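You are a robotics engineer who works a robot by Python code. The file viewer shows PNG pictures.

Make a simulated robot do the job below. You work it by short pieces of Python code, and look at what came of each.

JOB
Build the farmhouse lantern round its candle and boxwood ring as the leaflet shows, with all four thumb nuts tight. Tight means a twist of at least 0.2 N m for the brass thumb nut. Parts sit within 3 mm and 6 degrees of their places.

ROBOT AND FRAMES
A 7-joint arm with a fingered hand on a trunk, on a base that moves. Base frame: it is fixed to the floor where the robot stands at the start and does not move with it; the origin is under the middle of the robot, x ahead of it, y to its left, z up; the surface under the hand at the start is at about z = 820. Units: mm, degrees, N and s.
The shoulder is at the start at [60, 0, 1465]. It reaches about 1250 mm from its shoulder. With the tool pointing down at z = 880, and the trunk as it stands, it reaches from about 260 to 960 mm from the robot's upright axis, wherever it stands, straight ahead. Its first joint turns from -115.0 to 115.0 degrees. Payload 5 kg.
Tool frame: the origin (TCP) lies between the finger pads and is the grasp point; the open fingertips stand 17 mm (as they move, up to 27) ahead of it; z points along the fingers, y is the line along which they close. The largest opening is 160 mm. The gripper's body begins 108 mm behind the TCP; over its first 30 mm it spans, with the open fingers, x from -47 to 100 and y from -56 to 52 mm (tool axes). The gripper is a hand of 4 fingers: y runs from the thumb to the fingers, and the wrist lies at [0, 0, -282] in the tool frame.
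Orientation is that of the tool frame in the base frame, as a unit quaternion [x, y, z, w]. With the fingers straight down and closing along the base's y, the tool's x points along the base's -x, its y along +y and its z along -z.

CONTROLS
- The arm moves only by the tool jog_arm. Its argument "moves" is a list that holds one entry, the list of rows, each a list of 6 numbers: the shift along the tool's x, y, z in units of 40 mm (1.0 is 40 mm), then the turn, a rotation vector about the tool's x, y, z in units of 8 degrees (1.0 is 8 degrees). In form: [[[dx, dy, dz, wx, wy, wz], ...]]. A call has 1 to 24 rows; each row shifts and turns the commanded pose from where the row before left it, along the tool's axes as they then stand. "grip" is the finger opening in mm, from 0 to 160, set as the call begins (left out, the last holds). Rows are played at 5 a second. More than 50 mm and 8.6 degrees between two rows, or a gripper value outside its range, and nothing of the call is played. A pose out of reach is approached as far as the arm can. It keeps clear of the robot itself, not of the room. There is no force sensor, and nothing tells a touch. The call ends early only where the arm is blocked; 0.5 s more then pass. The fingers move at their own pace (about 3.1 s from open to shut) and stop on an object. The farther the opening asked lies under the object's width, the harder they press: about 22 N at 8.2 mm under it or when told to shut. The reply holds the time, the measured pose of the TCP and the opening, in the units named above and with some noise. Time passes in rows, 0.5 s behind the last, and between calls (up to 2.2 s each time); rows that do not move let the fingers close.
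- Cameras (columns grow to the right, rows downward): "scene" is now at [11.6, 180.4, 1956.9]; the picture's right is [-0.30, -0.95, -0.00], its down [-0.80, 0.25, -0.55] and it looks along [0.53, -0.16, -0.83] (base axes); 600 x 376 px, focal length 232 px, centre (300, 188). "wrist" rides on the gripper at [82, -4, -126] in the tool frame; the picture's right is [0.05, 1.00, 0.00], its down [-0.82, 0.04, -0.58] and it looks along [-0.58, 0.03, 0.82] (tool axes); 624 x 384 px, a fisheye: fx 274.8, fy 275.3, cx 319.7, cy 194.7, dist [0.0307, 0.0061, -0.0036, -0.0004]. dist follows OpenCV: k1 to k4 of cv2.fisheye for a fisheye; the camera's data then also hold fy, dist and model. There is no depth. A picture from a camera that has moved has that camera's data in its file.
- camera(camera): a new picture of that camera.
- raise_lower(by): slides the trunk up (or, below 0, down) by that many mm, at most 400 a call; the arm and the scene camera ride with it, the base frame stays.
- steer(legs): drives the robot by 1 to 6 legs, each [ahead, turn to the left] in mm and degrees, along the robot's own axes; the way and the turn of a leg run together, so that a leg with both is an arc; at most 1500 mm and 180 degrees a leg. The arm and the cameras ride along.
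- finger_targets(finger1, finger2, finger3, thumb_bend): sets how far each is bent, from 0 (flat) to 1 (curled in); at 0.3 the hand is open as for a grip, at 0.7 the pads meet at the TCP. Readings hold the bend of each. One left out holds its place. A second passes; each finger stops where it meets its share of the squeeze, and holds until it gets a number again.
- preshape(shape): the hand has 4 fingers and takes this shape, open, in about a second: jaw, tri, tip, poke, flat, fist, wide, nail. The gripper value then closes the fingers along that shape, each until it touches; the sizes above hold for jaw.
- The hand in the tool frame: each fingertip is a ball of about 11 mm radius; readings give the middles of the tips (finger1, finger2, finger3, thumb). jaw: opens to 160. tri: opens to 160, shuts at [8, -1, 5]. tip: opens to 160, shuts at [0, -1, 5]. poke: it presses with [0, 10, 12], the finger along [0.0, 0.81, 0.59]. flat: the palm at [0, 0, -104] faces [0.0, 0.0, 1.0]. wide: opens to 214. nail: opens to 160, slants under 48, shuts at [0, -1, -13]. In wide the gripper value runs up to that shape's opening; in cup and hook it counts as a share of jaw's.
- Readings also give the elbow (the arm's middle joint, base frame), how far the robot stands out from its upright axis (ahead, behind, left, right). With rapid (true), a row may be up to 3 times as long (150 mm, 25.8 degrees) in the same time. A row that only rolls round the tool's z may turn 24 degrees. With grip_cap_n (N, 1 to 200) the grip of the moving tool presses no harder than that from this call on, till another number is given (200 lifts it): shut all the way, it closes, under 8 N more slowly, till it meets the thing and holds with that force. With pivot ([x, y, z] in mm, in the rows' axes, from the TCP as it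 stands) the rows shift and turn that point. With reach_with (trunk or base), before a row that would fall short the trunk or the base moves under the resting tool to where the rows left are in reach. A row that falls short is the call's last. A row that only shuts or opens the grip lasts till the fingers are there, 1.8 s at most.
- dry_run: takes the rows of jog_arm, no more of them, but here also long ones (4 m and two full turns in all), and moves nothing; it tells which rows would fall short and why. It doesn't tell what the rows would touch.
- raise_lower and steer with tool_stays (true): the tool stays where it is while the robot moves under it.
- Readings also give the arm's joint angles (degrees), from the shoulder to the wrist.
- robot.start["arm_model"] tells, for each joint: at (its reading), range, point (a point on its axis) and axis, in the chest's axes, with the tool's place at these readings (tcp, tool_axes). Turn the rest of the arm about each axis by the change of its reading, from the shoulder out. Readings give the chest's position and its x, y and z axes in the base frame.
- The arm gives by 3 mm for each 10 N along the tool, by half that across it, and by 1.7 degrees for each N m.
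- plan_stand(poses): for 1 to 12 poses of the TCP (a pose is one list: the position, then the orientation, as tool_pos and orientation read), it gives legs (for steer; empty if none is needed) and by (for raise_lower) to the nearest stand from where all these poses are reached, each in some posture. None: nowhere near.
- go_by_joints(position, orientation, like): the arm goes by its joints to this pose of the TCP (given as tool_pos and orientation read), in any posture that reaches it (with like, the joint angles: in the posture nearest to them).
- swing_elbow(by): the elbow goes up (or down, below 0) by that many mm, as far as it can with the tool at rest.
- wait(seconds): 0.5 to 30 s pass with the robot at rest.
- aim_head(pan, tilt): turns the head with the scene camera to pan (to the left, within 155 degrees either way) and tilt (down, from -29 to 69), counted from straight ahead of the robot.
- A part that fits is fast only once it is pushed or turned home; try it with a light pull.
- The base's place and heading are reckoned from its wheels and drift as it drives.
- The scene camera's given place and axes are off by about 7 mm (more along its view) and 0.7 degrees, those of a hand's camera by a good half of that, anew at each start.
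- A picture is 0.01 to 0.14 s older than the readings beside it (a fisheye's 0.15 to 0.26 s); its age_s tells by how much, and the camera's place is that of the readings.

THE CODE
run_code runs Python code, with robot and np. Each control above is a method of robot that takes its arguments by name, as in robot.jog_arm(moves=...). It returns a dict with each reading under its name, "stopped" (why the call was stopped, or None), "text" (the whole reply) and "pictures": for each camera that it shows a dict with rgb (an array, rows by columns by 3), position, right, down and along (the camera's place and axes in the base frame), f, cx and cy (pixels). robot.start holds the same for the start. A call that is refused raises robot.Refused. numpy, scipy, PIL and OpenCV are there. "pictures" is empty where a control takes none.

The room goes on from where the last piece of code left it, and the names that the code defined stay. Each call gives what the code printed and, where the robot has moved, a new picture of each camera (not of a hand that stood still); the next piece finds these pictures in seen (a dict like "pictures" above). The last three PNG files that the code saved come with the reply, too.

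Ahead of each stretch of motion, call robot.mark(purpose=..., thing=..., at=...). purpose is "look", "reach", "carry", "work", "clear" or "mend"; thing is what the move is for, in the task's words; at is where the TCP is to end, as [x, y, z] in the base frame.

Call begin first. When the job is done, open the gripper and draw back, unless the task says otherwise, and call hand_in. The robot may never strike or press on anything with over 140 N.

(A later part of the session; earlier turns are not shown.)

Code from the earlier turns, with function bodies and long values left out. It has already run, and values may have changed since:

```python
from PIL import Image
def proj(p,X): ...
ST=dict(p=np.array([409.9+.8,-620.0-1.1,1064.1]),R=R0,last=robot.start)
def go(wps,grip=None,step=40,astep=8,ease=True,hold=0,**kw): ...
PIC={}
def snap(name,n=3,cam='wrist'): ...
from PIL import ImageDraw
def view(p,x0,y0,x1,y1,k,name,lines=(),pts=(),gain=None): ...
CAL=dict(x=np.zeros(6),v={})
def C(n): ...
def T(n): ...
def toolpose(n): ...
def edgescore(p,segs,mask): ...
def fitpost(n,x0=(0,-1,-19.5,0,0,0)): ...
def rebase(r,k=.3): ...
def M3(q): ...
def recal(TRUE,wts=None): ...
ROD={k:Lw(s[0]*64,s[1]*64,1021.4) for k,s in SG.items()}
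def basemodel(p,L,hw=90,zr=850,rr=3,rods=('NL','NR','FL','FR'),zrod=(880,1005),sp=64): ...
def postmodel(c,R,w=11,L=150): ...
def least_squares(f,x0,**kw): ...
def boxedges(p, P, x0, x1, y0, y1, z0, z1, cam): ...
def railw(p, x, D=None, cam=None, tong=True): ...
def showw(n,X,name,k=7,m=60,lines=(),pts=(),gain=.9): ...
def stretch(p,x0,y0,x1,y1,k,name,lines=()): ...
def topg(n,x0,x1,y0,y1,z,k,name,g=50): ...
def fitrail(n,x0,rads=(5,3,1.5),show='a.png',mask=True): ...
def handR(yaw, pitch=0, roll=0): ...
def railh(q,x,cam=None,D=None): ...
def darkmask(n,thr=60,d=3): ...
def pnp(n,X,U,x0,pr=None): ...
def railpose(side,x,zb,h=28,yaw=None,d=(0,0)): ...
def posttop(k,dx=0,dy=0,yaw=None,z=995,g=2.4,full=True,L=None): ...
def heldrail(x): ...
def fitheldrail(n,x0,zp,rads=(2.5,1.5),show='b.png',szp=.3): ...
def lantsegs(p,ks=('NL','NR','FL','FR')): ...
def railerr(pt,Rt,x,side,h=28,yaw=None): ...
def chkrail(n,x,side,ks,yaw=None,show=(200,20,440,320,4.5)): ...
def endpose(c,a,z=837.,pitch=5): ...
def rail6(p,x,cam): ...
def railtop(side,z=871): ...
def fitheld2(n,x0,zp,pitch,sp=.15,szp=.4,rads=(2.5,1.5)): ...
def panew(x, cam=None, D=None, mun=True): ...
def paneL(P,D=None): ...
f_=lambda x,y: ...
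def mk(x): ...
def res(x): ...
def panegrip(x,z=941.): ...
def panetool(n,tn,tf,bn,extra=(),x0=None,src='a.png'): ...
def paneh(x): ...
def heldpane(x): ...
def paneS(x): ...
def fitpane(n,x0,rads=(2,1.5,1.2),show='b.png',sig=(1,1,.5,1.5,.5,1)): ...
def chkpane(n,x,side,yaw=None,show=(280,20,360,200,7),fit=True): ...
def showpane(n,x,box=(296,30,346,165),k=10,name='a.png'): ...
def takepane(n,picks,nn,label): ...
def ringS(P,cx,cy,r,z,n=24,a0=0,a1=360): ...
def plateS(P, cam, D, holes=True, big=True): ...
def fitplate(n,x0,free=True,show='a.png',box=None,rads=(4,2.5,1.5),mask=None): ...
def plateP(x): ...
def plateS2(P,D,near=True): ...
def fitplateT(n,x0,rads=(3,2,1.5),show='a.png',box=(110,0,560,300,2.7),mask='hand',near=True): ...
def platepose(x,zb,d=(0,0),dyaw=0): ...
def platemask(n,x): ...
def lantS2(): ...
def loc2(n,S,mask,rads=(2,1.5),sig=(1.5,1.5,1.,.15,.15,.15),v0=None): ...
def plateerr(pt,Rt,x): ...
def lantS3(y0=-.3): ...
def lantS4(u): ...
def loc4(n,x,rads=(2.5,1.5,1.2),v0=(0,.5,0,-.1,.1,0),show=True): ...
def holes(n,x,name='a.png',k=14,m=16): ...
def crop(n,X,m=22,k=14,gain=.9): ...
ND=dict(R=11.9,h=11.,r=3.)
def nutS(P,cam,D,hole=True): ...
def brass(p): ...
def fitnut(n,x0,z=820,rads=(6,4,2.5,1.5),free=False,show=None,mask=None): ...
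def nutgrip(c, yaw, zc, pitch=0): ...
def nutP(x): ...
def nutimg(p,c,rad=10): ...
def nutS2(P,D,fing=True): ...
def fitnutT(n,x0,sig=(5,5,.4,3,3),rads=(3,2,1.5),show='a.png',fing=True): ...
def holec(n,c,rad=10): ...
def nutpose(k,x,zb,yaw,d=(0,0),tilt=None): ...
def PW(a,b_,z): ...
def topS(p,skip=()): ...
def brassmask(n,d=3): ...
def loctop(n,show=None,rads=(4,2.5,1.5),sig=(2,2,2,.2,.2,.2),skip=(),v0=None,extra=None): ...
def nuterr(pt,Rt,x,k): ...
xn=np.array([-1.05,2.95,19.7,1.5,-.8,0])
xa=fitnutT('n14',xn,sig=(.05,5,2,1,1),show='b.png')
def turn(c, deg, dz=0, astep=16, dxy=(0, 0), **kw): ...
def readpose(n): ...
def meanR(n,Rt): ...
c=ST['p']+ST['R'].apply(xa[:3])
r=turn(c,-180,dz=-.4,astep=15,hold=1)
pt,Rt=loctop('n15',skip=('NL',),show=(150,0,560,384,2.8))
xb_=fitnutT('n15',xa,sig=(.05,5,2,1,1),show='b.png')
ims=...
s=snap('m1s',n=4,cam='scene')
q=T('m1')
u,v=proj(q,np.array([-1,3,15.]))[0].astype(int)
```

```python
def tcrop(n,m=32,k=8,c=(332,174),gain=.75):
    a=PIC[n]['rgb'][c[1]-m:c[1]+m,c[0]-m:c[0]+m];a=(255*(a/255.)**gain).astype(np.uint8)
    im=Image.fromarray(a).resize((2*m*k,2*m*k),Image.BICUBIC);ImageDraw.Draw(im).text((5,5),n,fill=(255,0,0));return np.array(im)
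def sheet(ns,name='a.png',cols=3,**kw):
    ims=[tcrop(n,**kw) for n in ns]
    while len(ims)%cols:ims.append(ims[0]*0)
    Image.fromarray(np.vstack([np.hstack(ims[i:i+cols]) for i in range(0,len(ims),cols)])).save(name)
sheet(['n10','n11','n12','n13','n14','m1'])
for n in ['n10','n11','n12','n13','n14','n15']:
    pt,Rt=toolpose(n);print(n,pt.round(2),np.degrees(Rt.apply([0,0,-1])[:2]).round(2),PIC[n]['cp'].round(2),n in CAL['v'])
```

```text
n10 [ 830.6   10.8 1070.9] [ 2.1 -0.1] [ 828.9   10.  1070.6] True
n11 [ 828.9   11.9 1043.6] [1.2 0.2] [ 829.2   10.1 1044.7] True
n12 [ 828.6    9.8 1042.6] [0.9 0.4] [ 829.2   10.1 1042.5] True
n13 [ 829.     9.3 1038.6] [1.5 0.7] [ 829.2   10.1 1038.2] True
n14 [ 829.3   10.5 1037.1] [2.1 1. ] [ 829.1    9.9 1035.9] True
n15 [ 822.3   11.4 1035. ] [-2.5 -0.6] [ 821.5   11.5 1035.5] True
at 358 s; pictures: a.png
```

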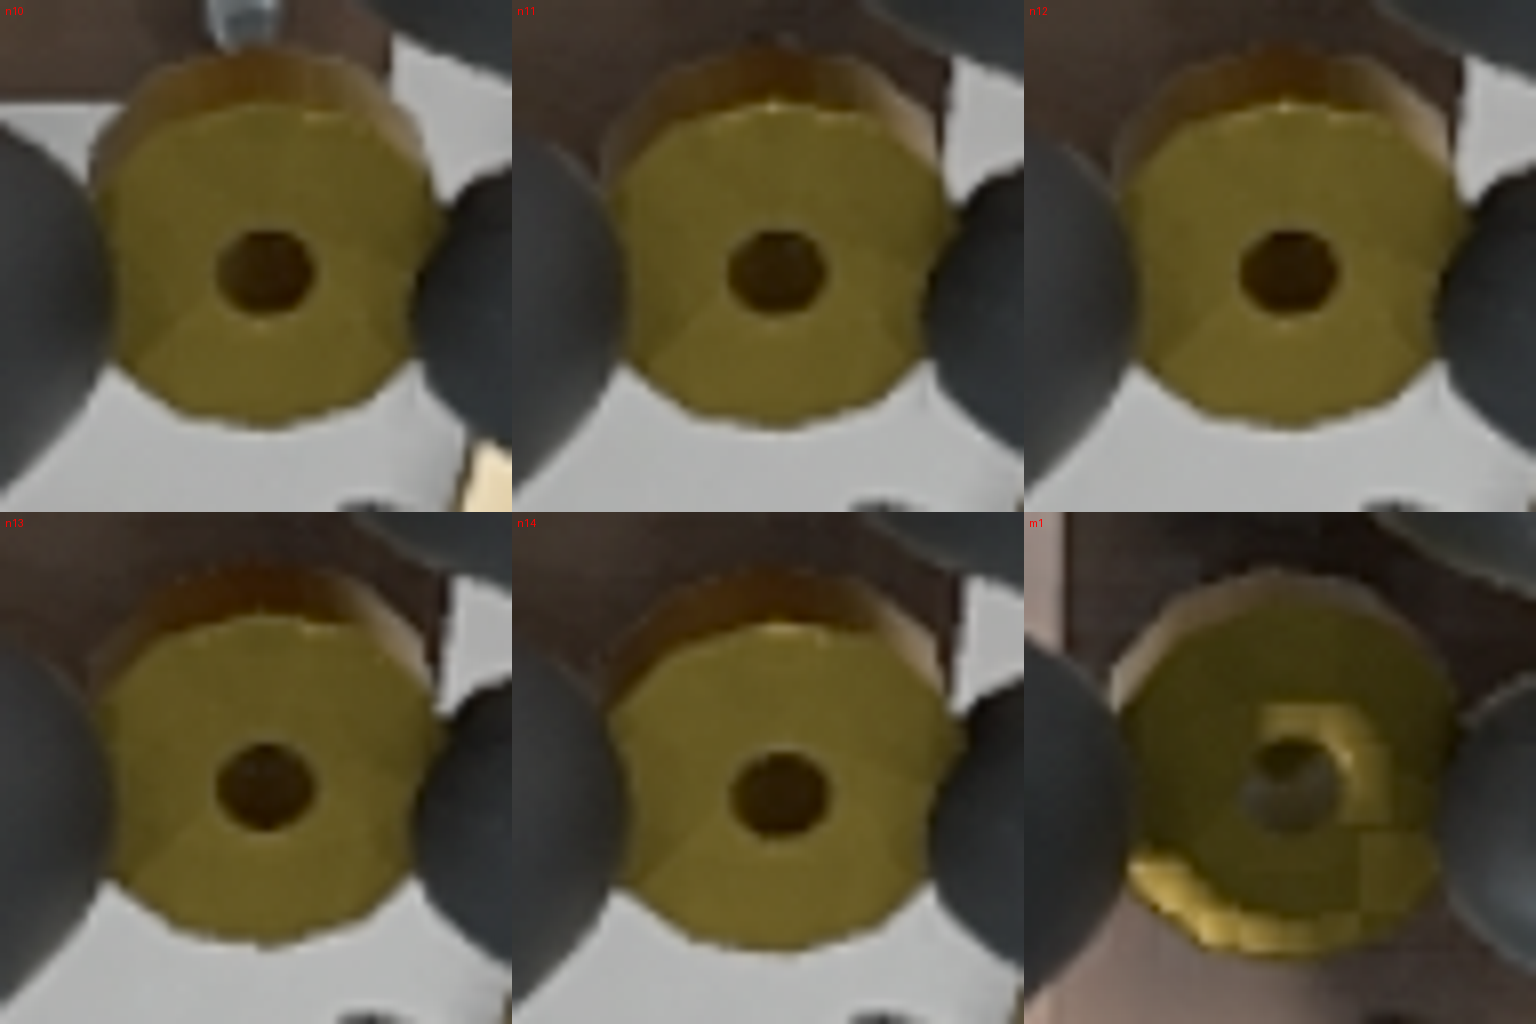

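```python
p=snap('m1',n=12)
def hcrop(n,m=9,k=28,c=(333,176),g=3.):
    a=PIC[n]['rgb'][c[1]-m:c[1]+m,c[0]-m:c[0]+m].astype(float);a=np.clip(255*(a*g/255.)**.8,0,255).astype(np.uint8)
    im=Image.fromarray(a).resize((2*m*k,2*m*k),Image.BICUBIC);ImageDraw.Draw(im).text((5,5),n,fill=(255,0,0));return np.array(im)
ims=[hcrop(n) for n in ['n10','n11','n12','n13','n14','m1']]
Image.fromarray(np.vstack([np.hstack(ims[:3]),np.hstack(ims[3:])])).save('a.png')
print(PIC['m1']['rgb'][167:184,333].tolist());print(PIC['n14']['rgb'][167:184,333].tolist())
pt,Rt=loctop('m1');print(pt,np.degrees(Rt.apply([0,0,-1])[:2]))
showw('m1',ROD['NR'],'b.png',k=20,m=20)
print('rod tip in tool',Rt.inv().apply(ROD['NL']-pt))
view(C('m1'),300,140,366,206,14,'c.png',pts=[ROD['NL']],gain=.7)
```

```text
[[86, 71, 25], [91, 75, 31], [74, 61, 23], [39, 29, 2], [21, 14, 0], [22, 16, 1], [22, 17, 1], [25, 19, 4], [31, 25, 9], [36, 30, 14], [34, 28, 12], [34, 28, 13], [32, 26, 11], [30, 24, 9], [29, 23, 5], [37, 30, 8], [42, 35, 9]]
[[75, 62, 19], [77, 64, 19], [77, 65, 20], [79, 67, 25], [86, 74, 40], [34, 23, 1], [21, 11, 0], [22, 13, 0], [24, 14, 2], [24, 14, 1], [23, 13, 1], [22, 13, 1], [23, 13, 2], [22, 12, 0], [20, 9, 0], [41, 30, 2], [74, 62, 23]]
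fit [-0.99, 0.98, -0.6, -0.22, -0.13, -0.16] sd [0.12, 0.09, 0.29, 0.08, 0.11, 0.05] n 183 med 0.09
[ 822.3   11.4 1035. ] [-2.5 -0.6]
rod tip in tool [-0.5  2.7 13.7]
at 358 s; pictures: a.png, b.png, c.png
```

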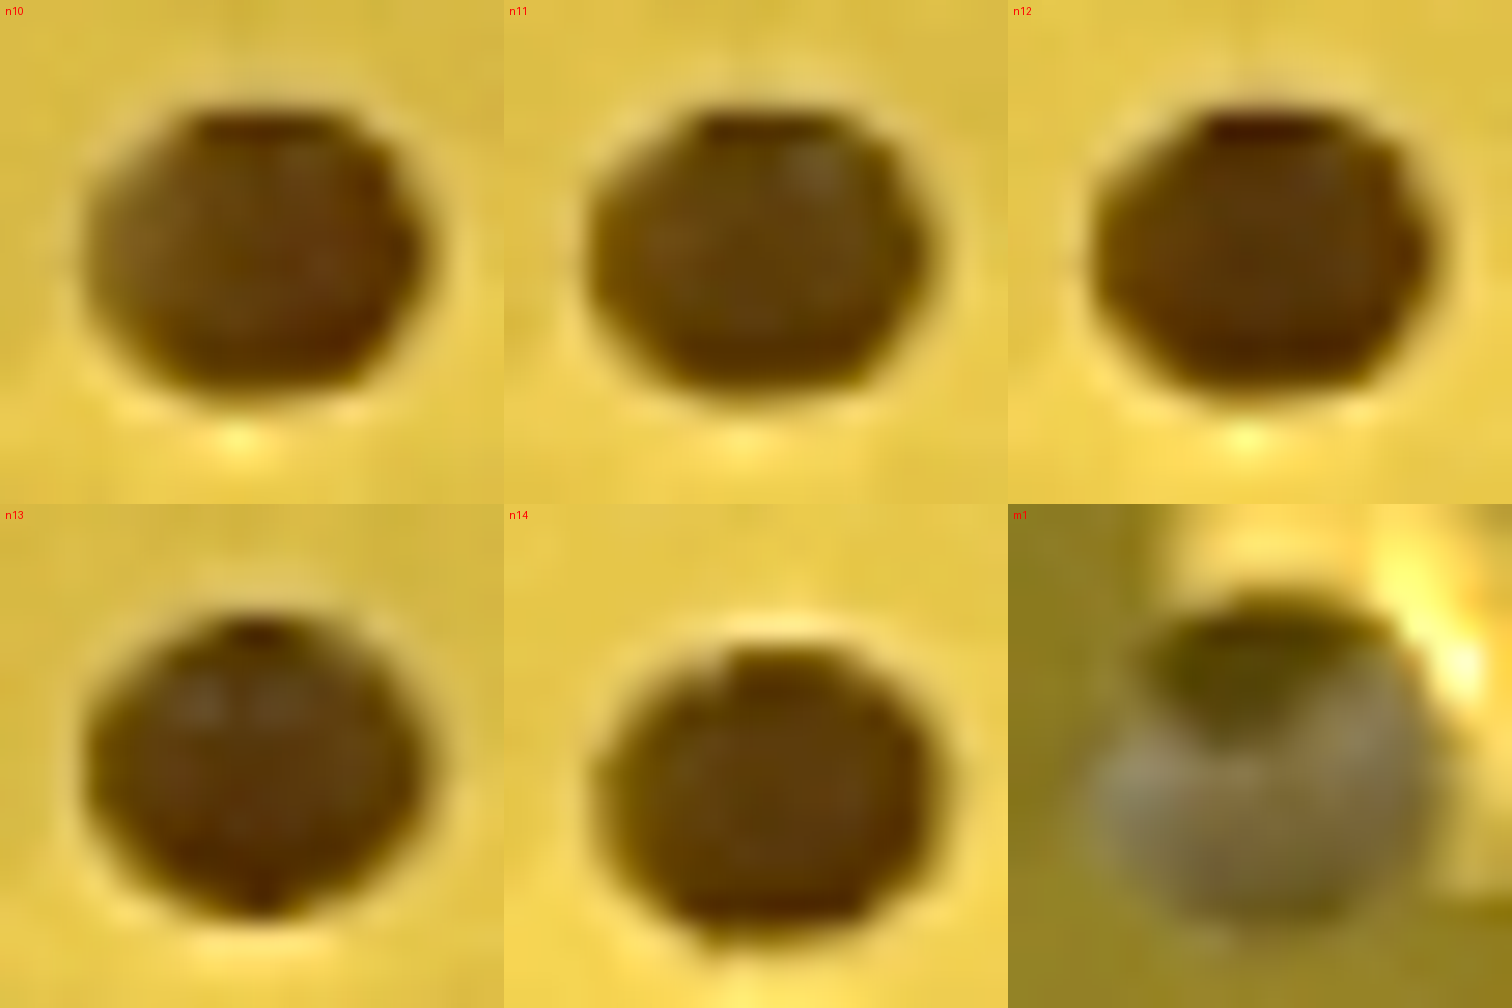

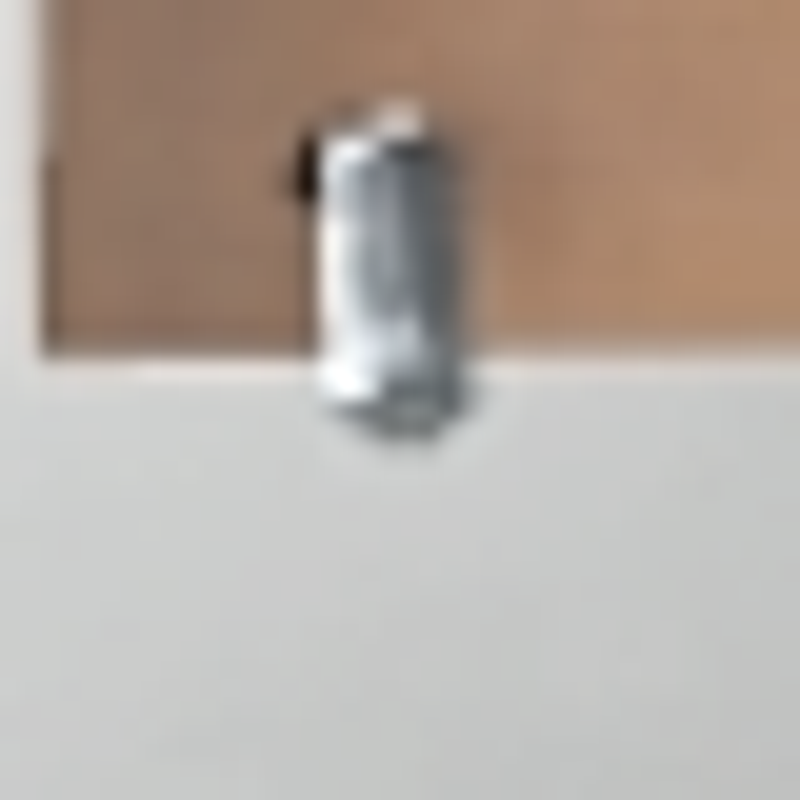

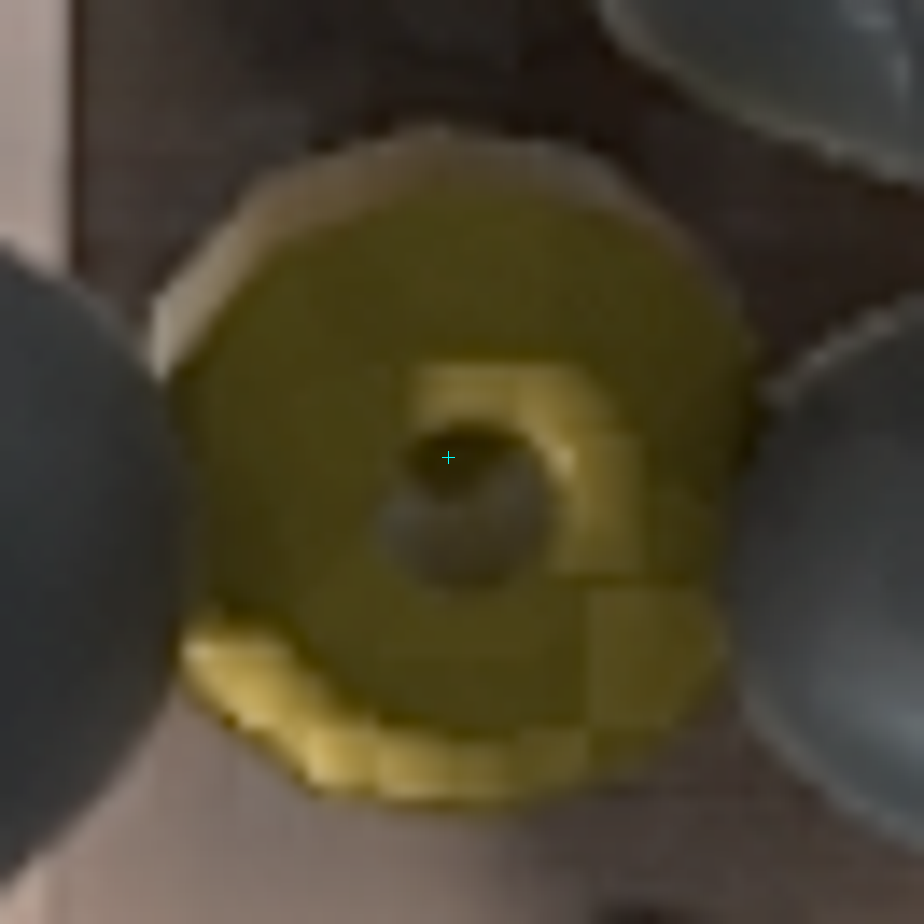

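```python
print(ST['p'],np.degrees(ST['R'].apply([0,0,-1])[:2]))
tg=ST['p']+np.array([0,-2.3,0])
robot.mark(purpose='mend',thing='brass thumb nut',at=[float(v) for v in tg])
go([(tg,None)],hold=1)
snap('m2',n=6);pt,Rt=loctop('m2');print(pt,np.degrees(Rt.apply([0,0,-1])[:2]),'rod tip in tool',Rt.inv().apply(ROD['NL']-pt))
x=fitnutT('m2',[-.5,3,18,2,-5],sig=(5,5,3,10,20),show='b.png')
sheet(['n14','m1','m2'])
```

```text
[ 821.6   11.5 1035.5] [-2.4 -1. ]
t 358.4 pos [821.8, 10.0, 1034.4] err [ 0.2  0.8 -1.1] rot err [-0.   0.1 -0.2] w 16.5 q [-2.6, 51.6, -2.6, 110.5, 10.7, 15.8, -8.8] stop None
fit [0.87, 2.4, 0.97, -0.13, -0.06, 0.01] sd [0.12, 0.09, 0.26, 0.08, 0.1, 0.05] n 180 med 0.14
[ 822.5   10.9 1034.7] [-2.4 -0.6] rod tip in tool [-0.1  2.6 13.4]
fit [-2.55, 2.57, 17.85, 1.94, -16.09] sd [0.22, 0.13, 0.39, 1.03, 0.8] n 96 med 0.26
at 358 s; pictures: scene, wrist, b.png, a.png
```

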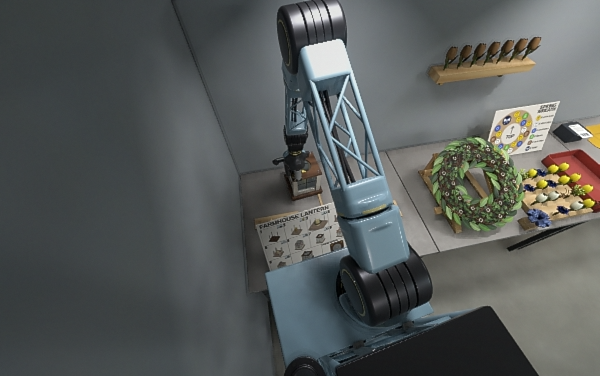

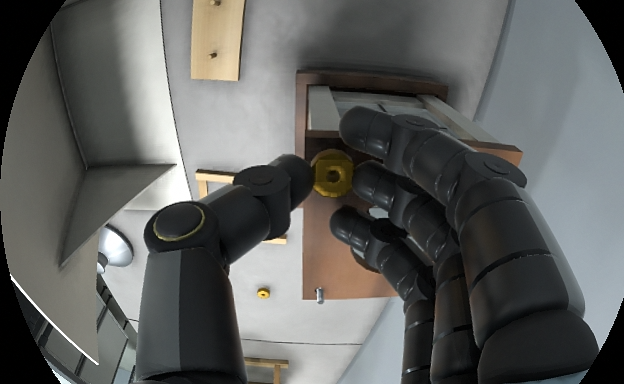

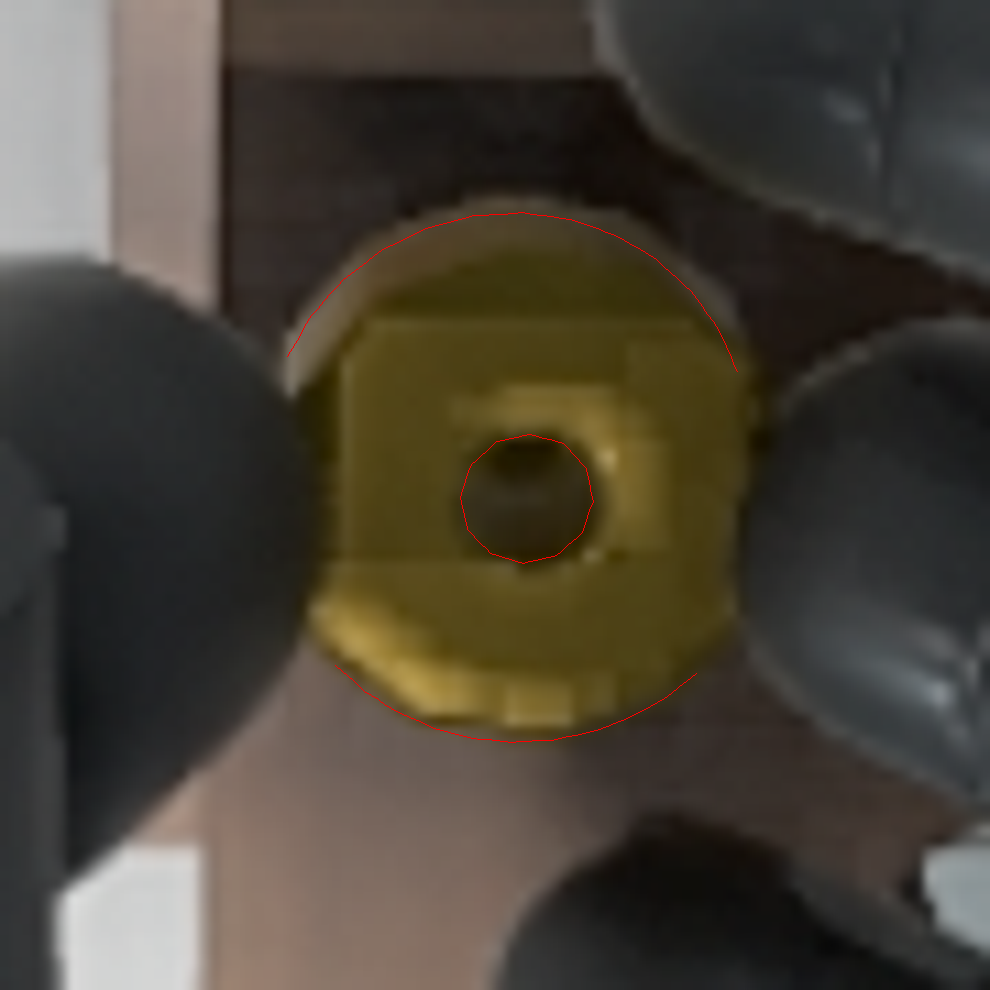

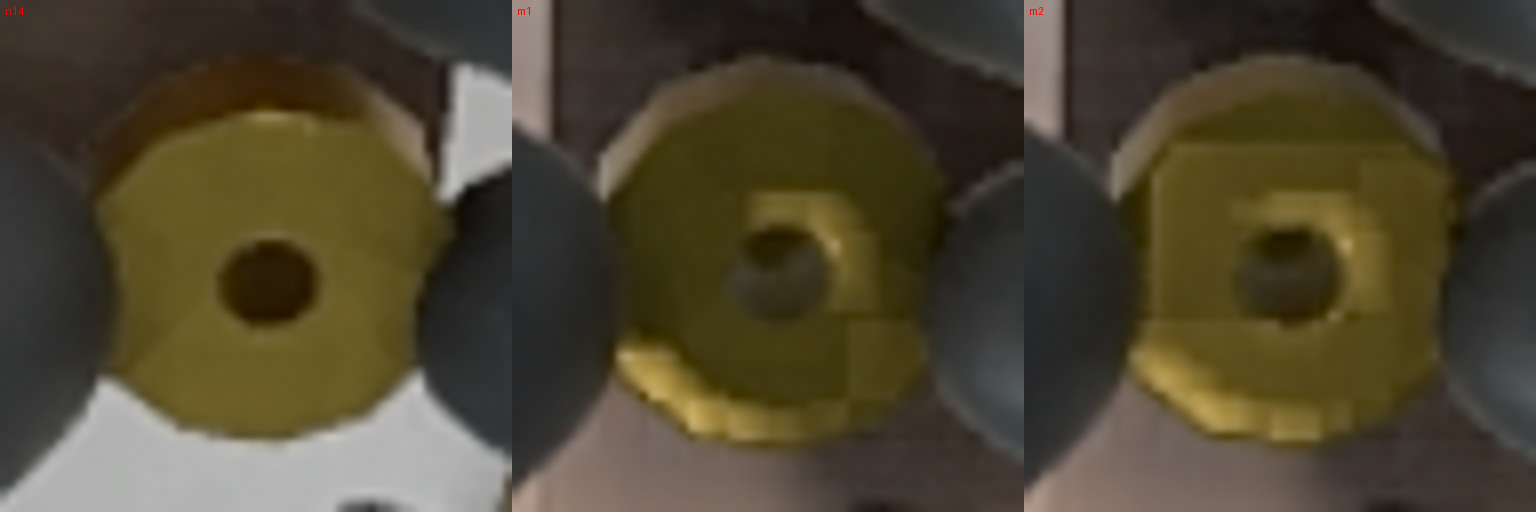

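```python
tg=ST['p']+np.array([0,-1.5,0])
robot.mark(purpose='mend',thing='brass thumb nut',at=[float(v) for v in tg])
go([(tg,None)],hold=1)
snap('m3',n=6);pt,Rt=loctop('m3');print(pt,np.degrees(Rt.apply([0,0,-1])[:2]),'rod tip in tool',Rt.inv().apply(ROD['NL']-pt))
sheet(['n14','m2','m3'])
```

```text
t 359.0 pos [820.9, 8.5, 1034.8] err [-0.7  0.8 -0.7] rot err [ 0.2  0.1 -0.2] w 16.5 q [-2.4, 51.5, -2.5, 110.6, 10.7, 15.8, -8.9] stop None
fit [0.29, 2.2, -0.01, -0.18, -0.07, -0.08] sd [0.12, 0.09, 0.26, 0.07, 0.11, 0.05] n 182 med 0.11
[ 822.6    8.7 1034.4] [-2.4 -0.6] rod tip in tool [ 2.1  2.4 13.2]
at 359 s; pictures: scene, wrist, a.png
```

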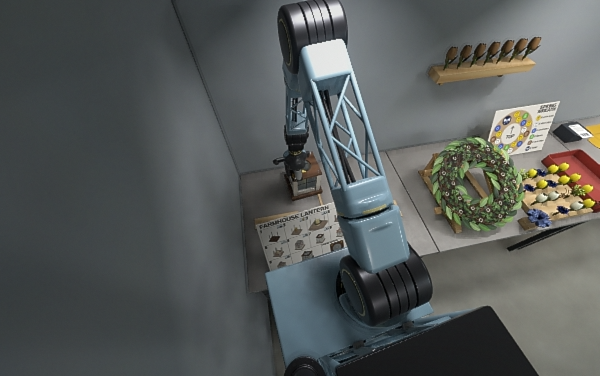

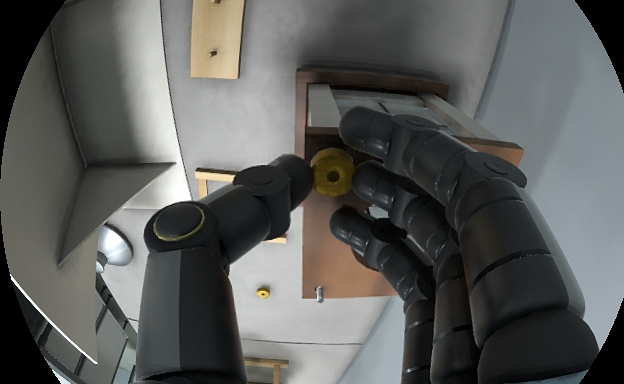

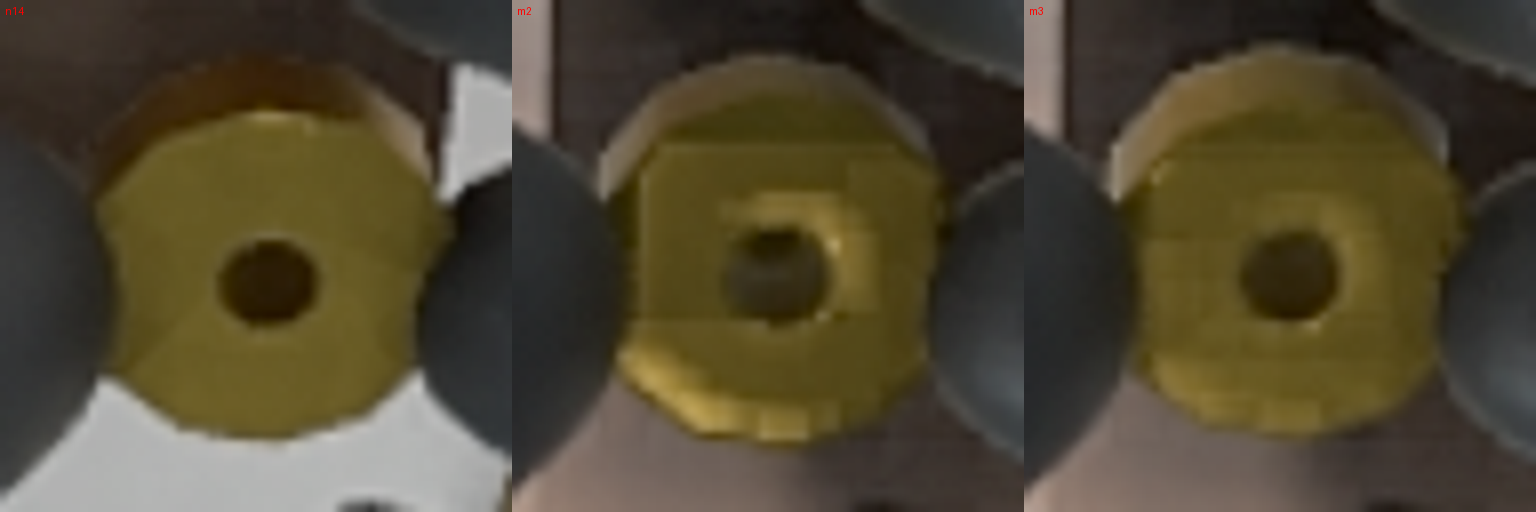

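```python
print(ST['p'])
tg=ST['p']+np.array([0,0.2,-2.5])
robot.mark(purpose='work',thing='brass thumb nut',at=[float(v) for v in tg])
go([(tg,None)],hold=1)
snap('m4',n=6);pt,Rt=loctop('m4');print(pt,np.degrees(Rt.apply([0,0,-1])[:2]),'rod tip in tool',Rt.inv().apply(ROD['NL']-pt))
sheet(['m2','m3','m4']);print(ST['last']['fingertips'])
```

```text
[ 821.6    7.7 1035.5]
t 359.5 pos [822.0, 8.7, 1032.1] err [ 0.4  0.8 -0.9] rot err [-0.   0.1 -0.2] w 16.3 q [-2.4, 51.8, -2.5, 110.5, 10.7, 15.6, -8.9] stop None
fit [1.12, 1.09, 0.93, -0.1, 0.04, -0.01] sd [0.11, 0.09, 0.24, 0.07, 0.1, 0.05] n 187 med 0.13
[ 822.5    8.3 1033.8] [-2.2 -0.7] rod tip in tool [ 2.6  2.6 12.5]
[[30.1, 13.8, 3.9], [-0.2, 23.1, 5.6], [-30.0, 12.7, 5.3], [-0.4, -19.5, 3.7]]
at 360 s; pictures: scene, wrist, a.png
```

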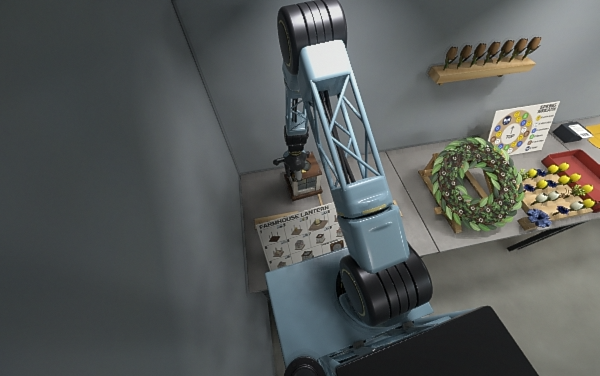

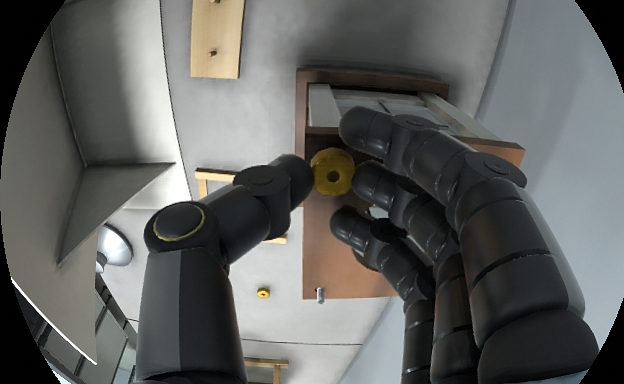

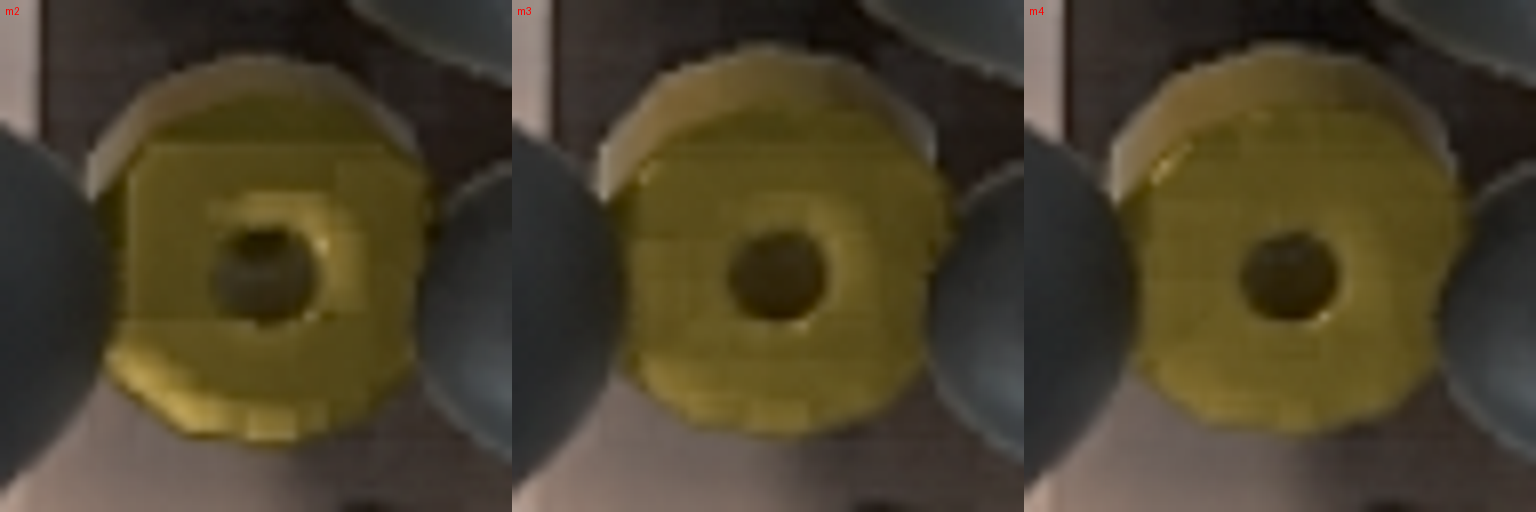

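```python
tg=ST['p']+np.array([0,0.3,-2.0])
robot.mark(purpose='work',thing='brass thumb nut',at=[float(v) for v in tg])
go([(tg,None)],hold=1)
snap('m5',n=6);pt,Rt=loctop('m5');print(pt,np.degrees(Rt.apply([0,0,-1])[:2]),'rod tip in tool',Rt.inv().apply(ROD['NL']-pt))
sheet(['m3','m4','m5']);print(ST['last']['fingertips'])
```

```text
t 360.0 pos [822.1, 7.3, 1030.6] err [ 0.5 -0.9 -0.4] rot err [-0.   0.1 -0.2] w 16.3 q [-2.4, 52.0, -2.5, 110.4, 10.7, 15.5, -8.9] stop None
fit [0.53, -0.23, 1.1, -0.23, 0.01, 0.05] sd [0.1, 0.08, 0.24, 0.07, 0.09, 0.05] n 192 med 0.14
[ 822.6    8.3 1032. ] [-2.3 -0.7] rod tip in tool [ 2.6  2.6 10.7]
[[30.1, 13.8, 3.9], [-0.2, 23.1, 5.6], [-30.0, 12.7, 5.3], [-0.4, -19.5, 3.7]]
at 360 s; pictures: scene, wrist, a.png
```

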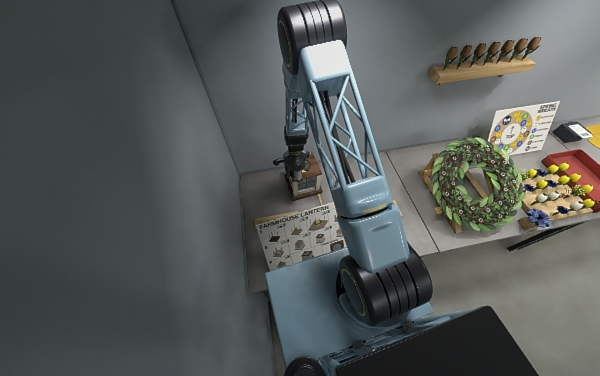

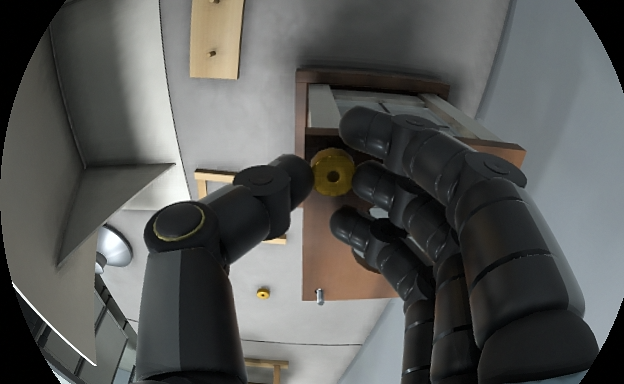

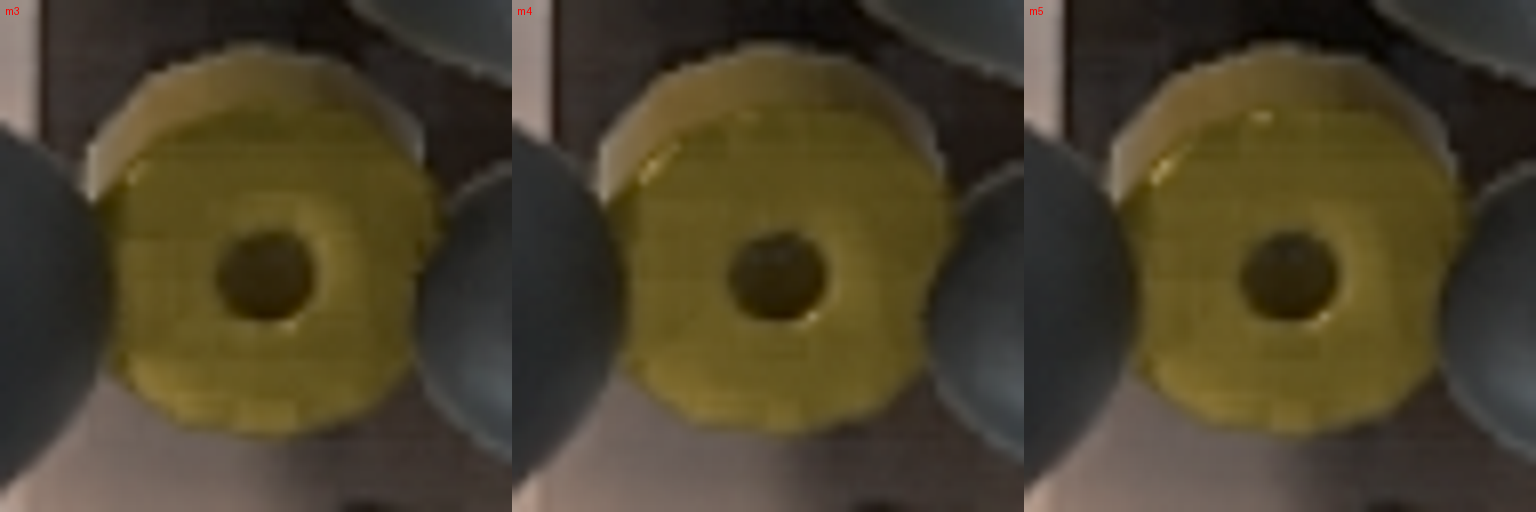

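```python
def look(n,k='NL',ref=None):
    snap(n,n=6);pt,Rt=loctop(n);print(n,pt.round(2).tolist(),'lean',np.degrees(Rt.apply([0,0,-1])[:2]).round(2),'yaw',round(yawof(Rt),2),'rod tip in tool',Rt.inv().apply(ROD[k]-pt).round(2).tolist(),'cmd-act',(ST['p']-pt).round(2).tolist());return pt,Rt
def yawof(R):
    a=R.apply([1,0,0]);return float(np.degrees(np.arctan2(-a[1],-a[0])))
tg=ST['p']+np.array([0,0.3,-3.0])
robot.mark(purpose='work',thing='brass thumb nut',at=[float(v) for v in tg])
go([(tg,None)],hold=1)
pt,Rt=look('m6')
sheet(['m4','m5','m6']);print(ST['last']['fingertips'])
```

```text
t 360.6 pos [822.2, 9.1, 1027.9] err [ 0.6  0.6 -0.1] rot err [ 0.2  0.1 -0.2] w 16.4 q [-2.4, 52.3, -2.4, 110.3, 10.7, 15.4, -8.9] stop None
fit [0.23, -0.72, -0.41, -0.13, 0.08, 0.01] sd [0.1, 0.09, 0.25, 0.07, 0.1, 0.05] n 197 med 0.13
m6 [822.83, 8.84, 1028.4] lean [-2.2 -0.7] yaw -90.35 rod tip in tool [2.1, 2.48, 7.13] cmd-act [-1.28, -0.36, -0.37]
[[30.1, 13.8, 3.9], [-0.2, 23.1, 5.6], [-30.0, 12.7, 5.3], [-0.4, -19.5, 3.7]]
at 361 s; pictures: scene, wrist, a.png
```

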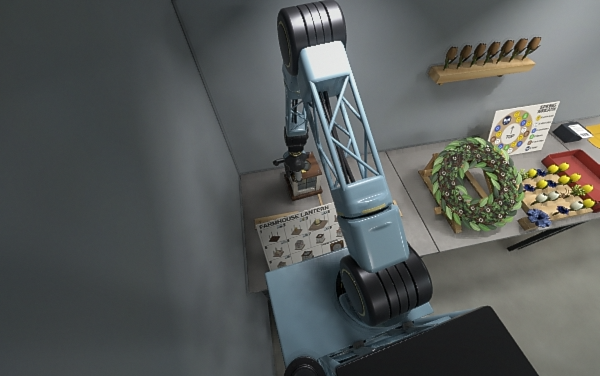

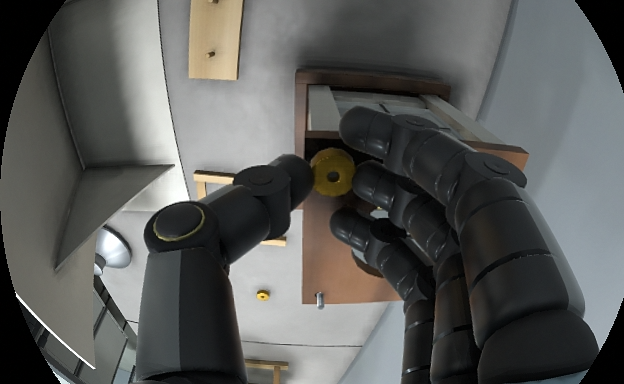

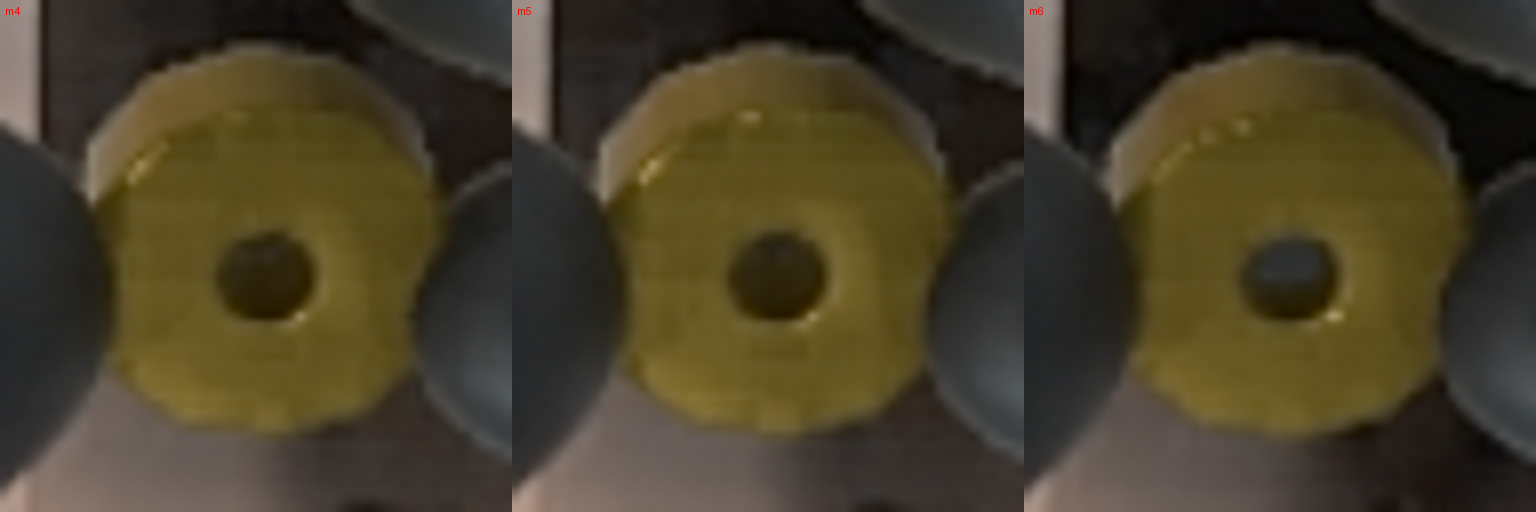

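```python
tg=ST['p']+np.array([0,0.0,-2.3])
robot.mark(purpose='work',thing='brass thumb nut',at=[float(v) for v in tg])
go([(tg,None)],hold=1)
pt,Rt=look('m7')
sheet(['m5','m6','m7']);print(ST['last']['fingertips'])
```

```text
t 361.2 pos [823.1, 9.9, 1027.2] err [1.5 1.4 1.5] rot err [-0.1  0.  -0.3] w 16.6 q [-2.4, 52.5, -2.4, 110.2, 10.7, 15.2, -8.9] stop None
fit [0.24, -0.35, 0.9, -0.15, 0.18, 0.01] sd [0.1, 0.09, 0.27, 0.07, 0.11, 0.05] n 194 med 0.12
m7 [822.85, 8.62, 1028.08] lean [-2.2 -0.8] yaw -90.37 rod tip in tool [2.31, 2.48, 6.81] cmd-act [-1.3, -0.14, -2.35]
[[30.1, 13.8, 3.9], [-0.2, 23.1, 5.6], [-30.0, 12.7, 5.3], [-0.4, -19.5, 3.7]]
at 361 s; pictures: scene, wrist, a.png
```

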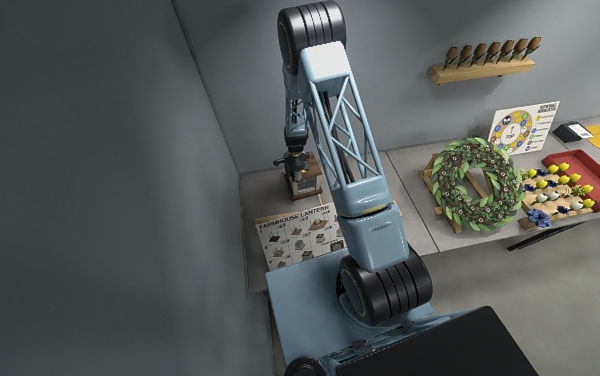

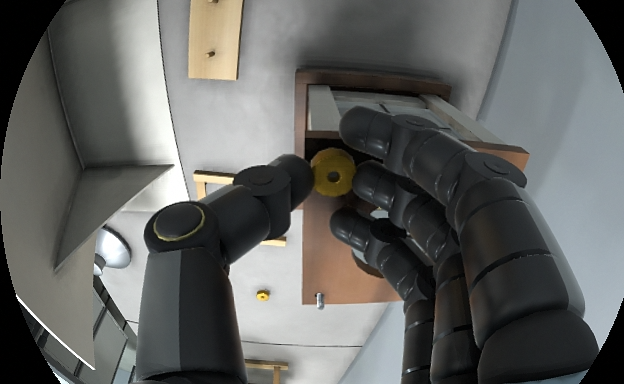

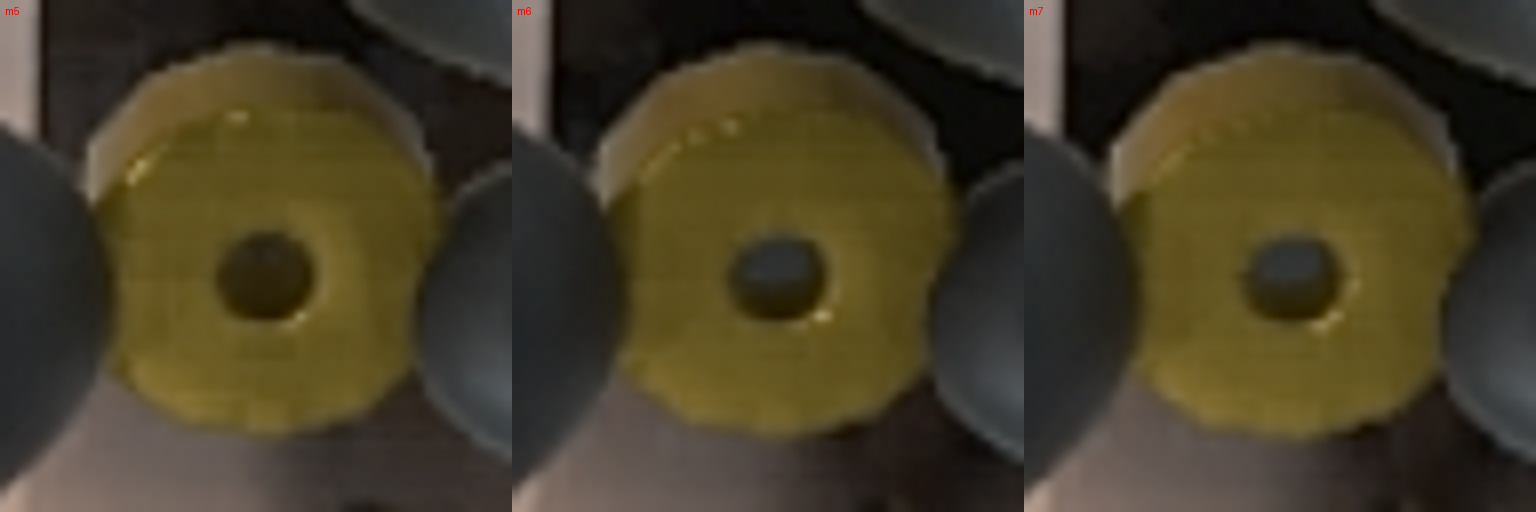

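```python
am=robot.start['arm_model'];print(am)
for d in (-160,-220,-280,-340):
    r=robot.dry_run(moves=[[[0,0,0,0,0,-d/8/4]]*4]);print(d,r['text'][:400])
```

```text
{'at': [72.64, 56.56, 17.13, 93.36, -26.01, 34.07, -130.99], 'range': [[-112.0, 112.0], [-18.0, 155.0], [-147.0, 147.0], [2.0, 147.0], [-164.0, 164.0], [-115.0, 115.0], [-172.0, 172.0]], 'point': [[59.9, 0.3, -99.9], [59.9, 0.3, 0.1], [97.2, -118.9, 82.6], [203.1, -415.1, 240.8], [277.3, -504.7, 140.4], [409.9, -619.9, -119.1], [409.9, -619.9, -189.1]], 'axis': [[0.0, -0.0002, -1.0], [0.9545, 0.2983, 0.0], [0.2489, -0.7963, 0.5513], [0.8637, 0.4401, 0.2457], [0.423, -0.3676, -0.8282], [0.6559, 0.7548, 0.0], [0.0002, -0.0002, -1.0]], 'slides': [False, False, False, False, False, False, False], 'tcp': [409.9, -620.0, -400.8], 'tool_axes': [[-1.0, 0.0001, -0.0002], [0.0001, 1.0, -0.0002], [0.0002, -0.0002, -1.0]]}
-160 every row is in reach
fingertips at the last pose, as now bent (base frame): [[819.0, -24.0, 1020.0], [801.0, 1.0, 1018.0], [800.0, 33.0, 1019.0], [841.0, 15.0, 1022.0]]
-220 every row is in reach
fingertips at the last pose, as now bent (base frame): [[793.0, -5.0, 1019.0], [805.0, 24.0, 1018.0], [832.0, 40.0, 1021.0], [837.0, -4.0, 1021.0]]
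-280 would fall short: row 4 (row 4: joint 7 at its end (1 is at the shoulder); short by 0.0 mm and 46.0 degrees; another posture of the arm reaches the last pose; with reach_with the robot looks for a place from which the rows are in reach)
fingertips at the last pose, as now bent (base frame): [[796.0, 28.0, 1020.0], [827.0, 31.0, 1019.0], [854.0, 16.0, 1021.0], [819.0, -10.0, 1020.0]]
-340 would fall short: row 3, 4 (row 3: joint 7 at its end (1 is at the shoulder); short by 0.0 mm and 21.0 degrees; another posture of the arm reaches the last pose; with reach_with the robot looks for a place from which the rows are in reach)
fingertips at the last pose, as now bent (base frame): [[826.0, 42.0, 1021.0], [844.0, 16.0, 1020.0], [845.0, -15.0, 1020.0], [805.0, 2.0, 1020.0]]
at 361 s; pictures: scene, wrist
```

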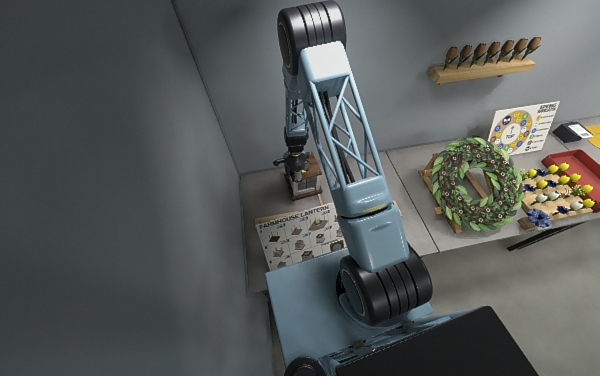

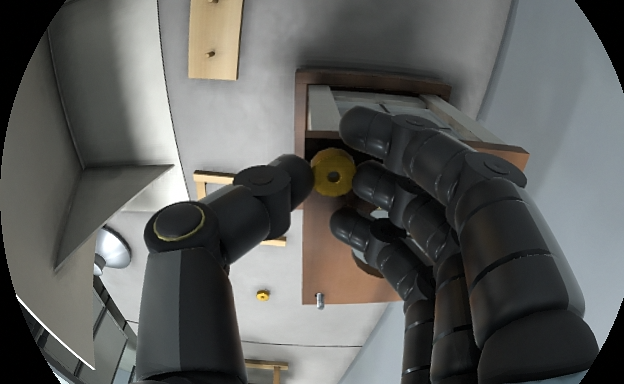

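```python
c=ROD['NL'][:2]+np.array([-.9,-.1])
tg=np.r_[2*c-ST['p'][:2],ST['p'][2]]
robot.mark(purpose='work',thing='brass thumb nut',at=[float(v) for v in tg])
turn(c,-180,dz=0.,astep=16)
pt,Rt=look('m8')
sheet(['m6','m7','m8']);print(ST['last']['fingertips'])
```

```text
t 364.2 pos [828.1, 14.1, 1025.9] err [0.2 0.8 0.2] rot err [ 0.1  0.1 -0.3] w 17.2 q [-33.7, 64.9, -42.2, 105.6, 65.6, 41.4, 132.4] stop None
fit [-0.4, 0.08, -1.13, 0.0, -0.47, 0.82] sd [0.09, 0.15, 0.25, 0.07, 0.11, 0.06] n 346 med 0.12
m8 [828.41, 13.77, 1025.67] lean [1.9 0.8] yaw 90.35 rod tip in tool [2.69, 2.68, 4.4] cmd-act [-0.55, -0.43, 0.06]
[[30.1, 13.8, 3.9], [-0.2, 23.1, 5.6], [-30.0, 12.7, 5.3], [-0.2, -19.0, 3.0]]
at 364 s; pictures: scene, wrist, a.png
```

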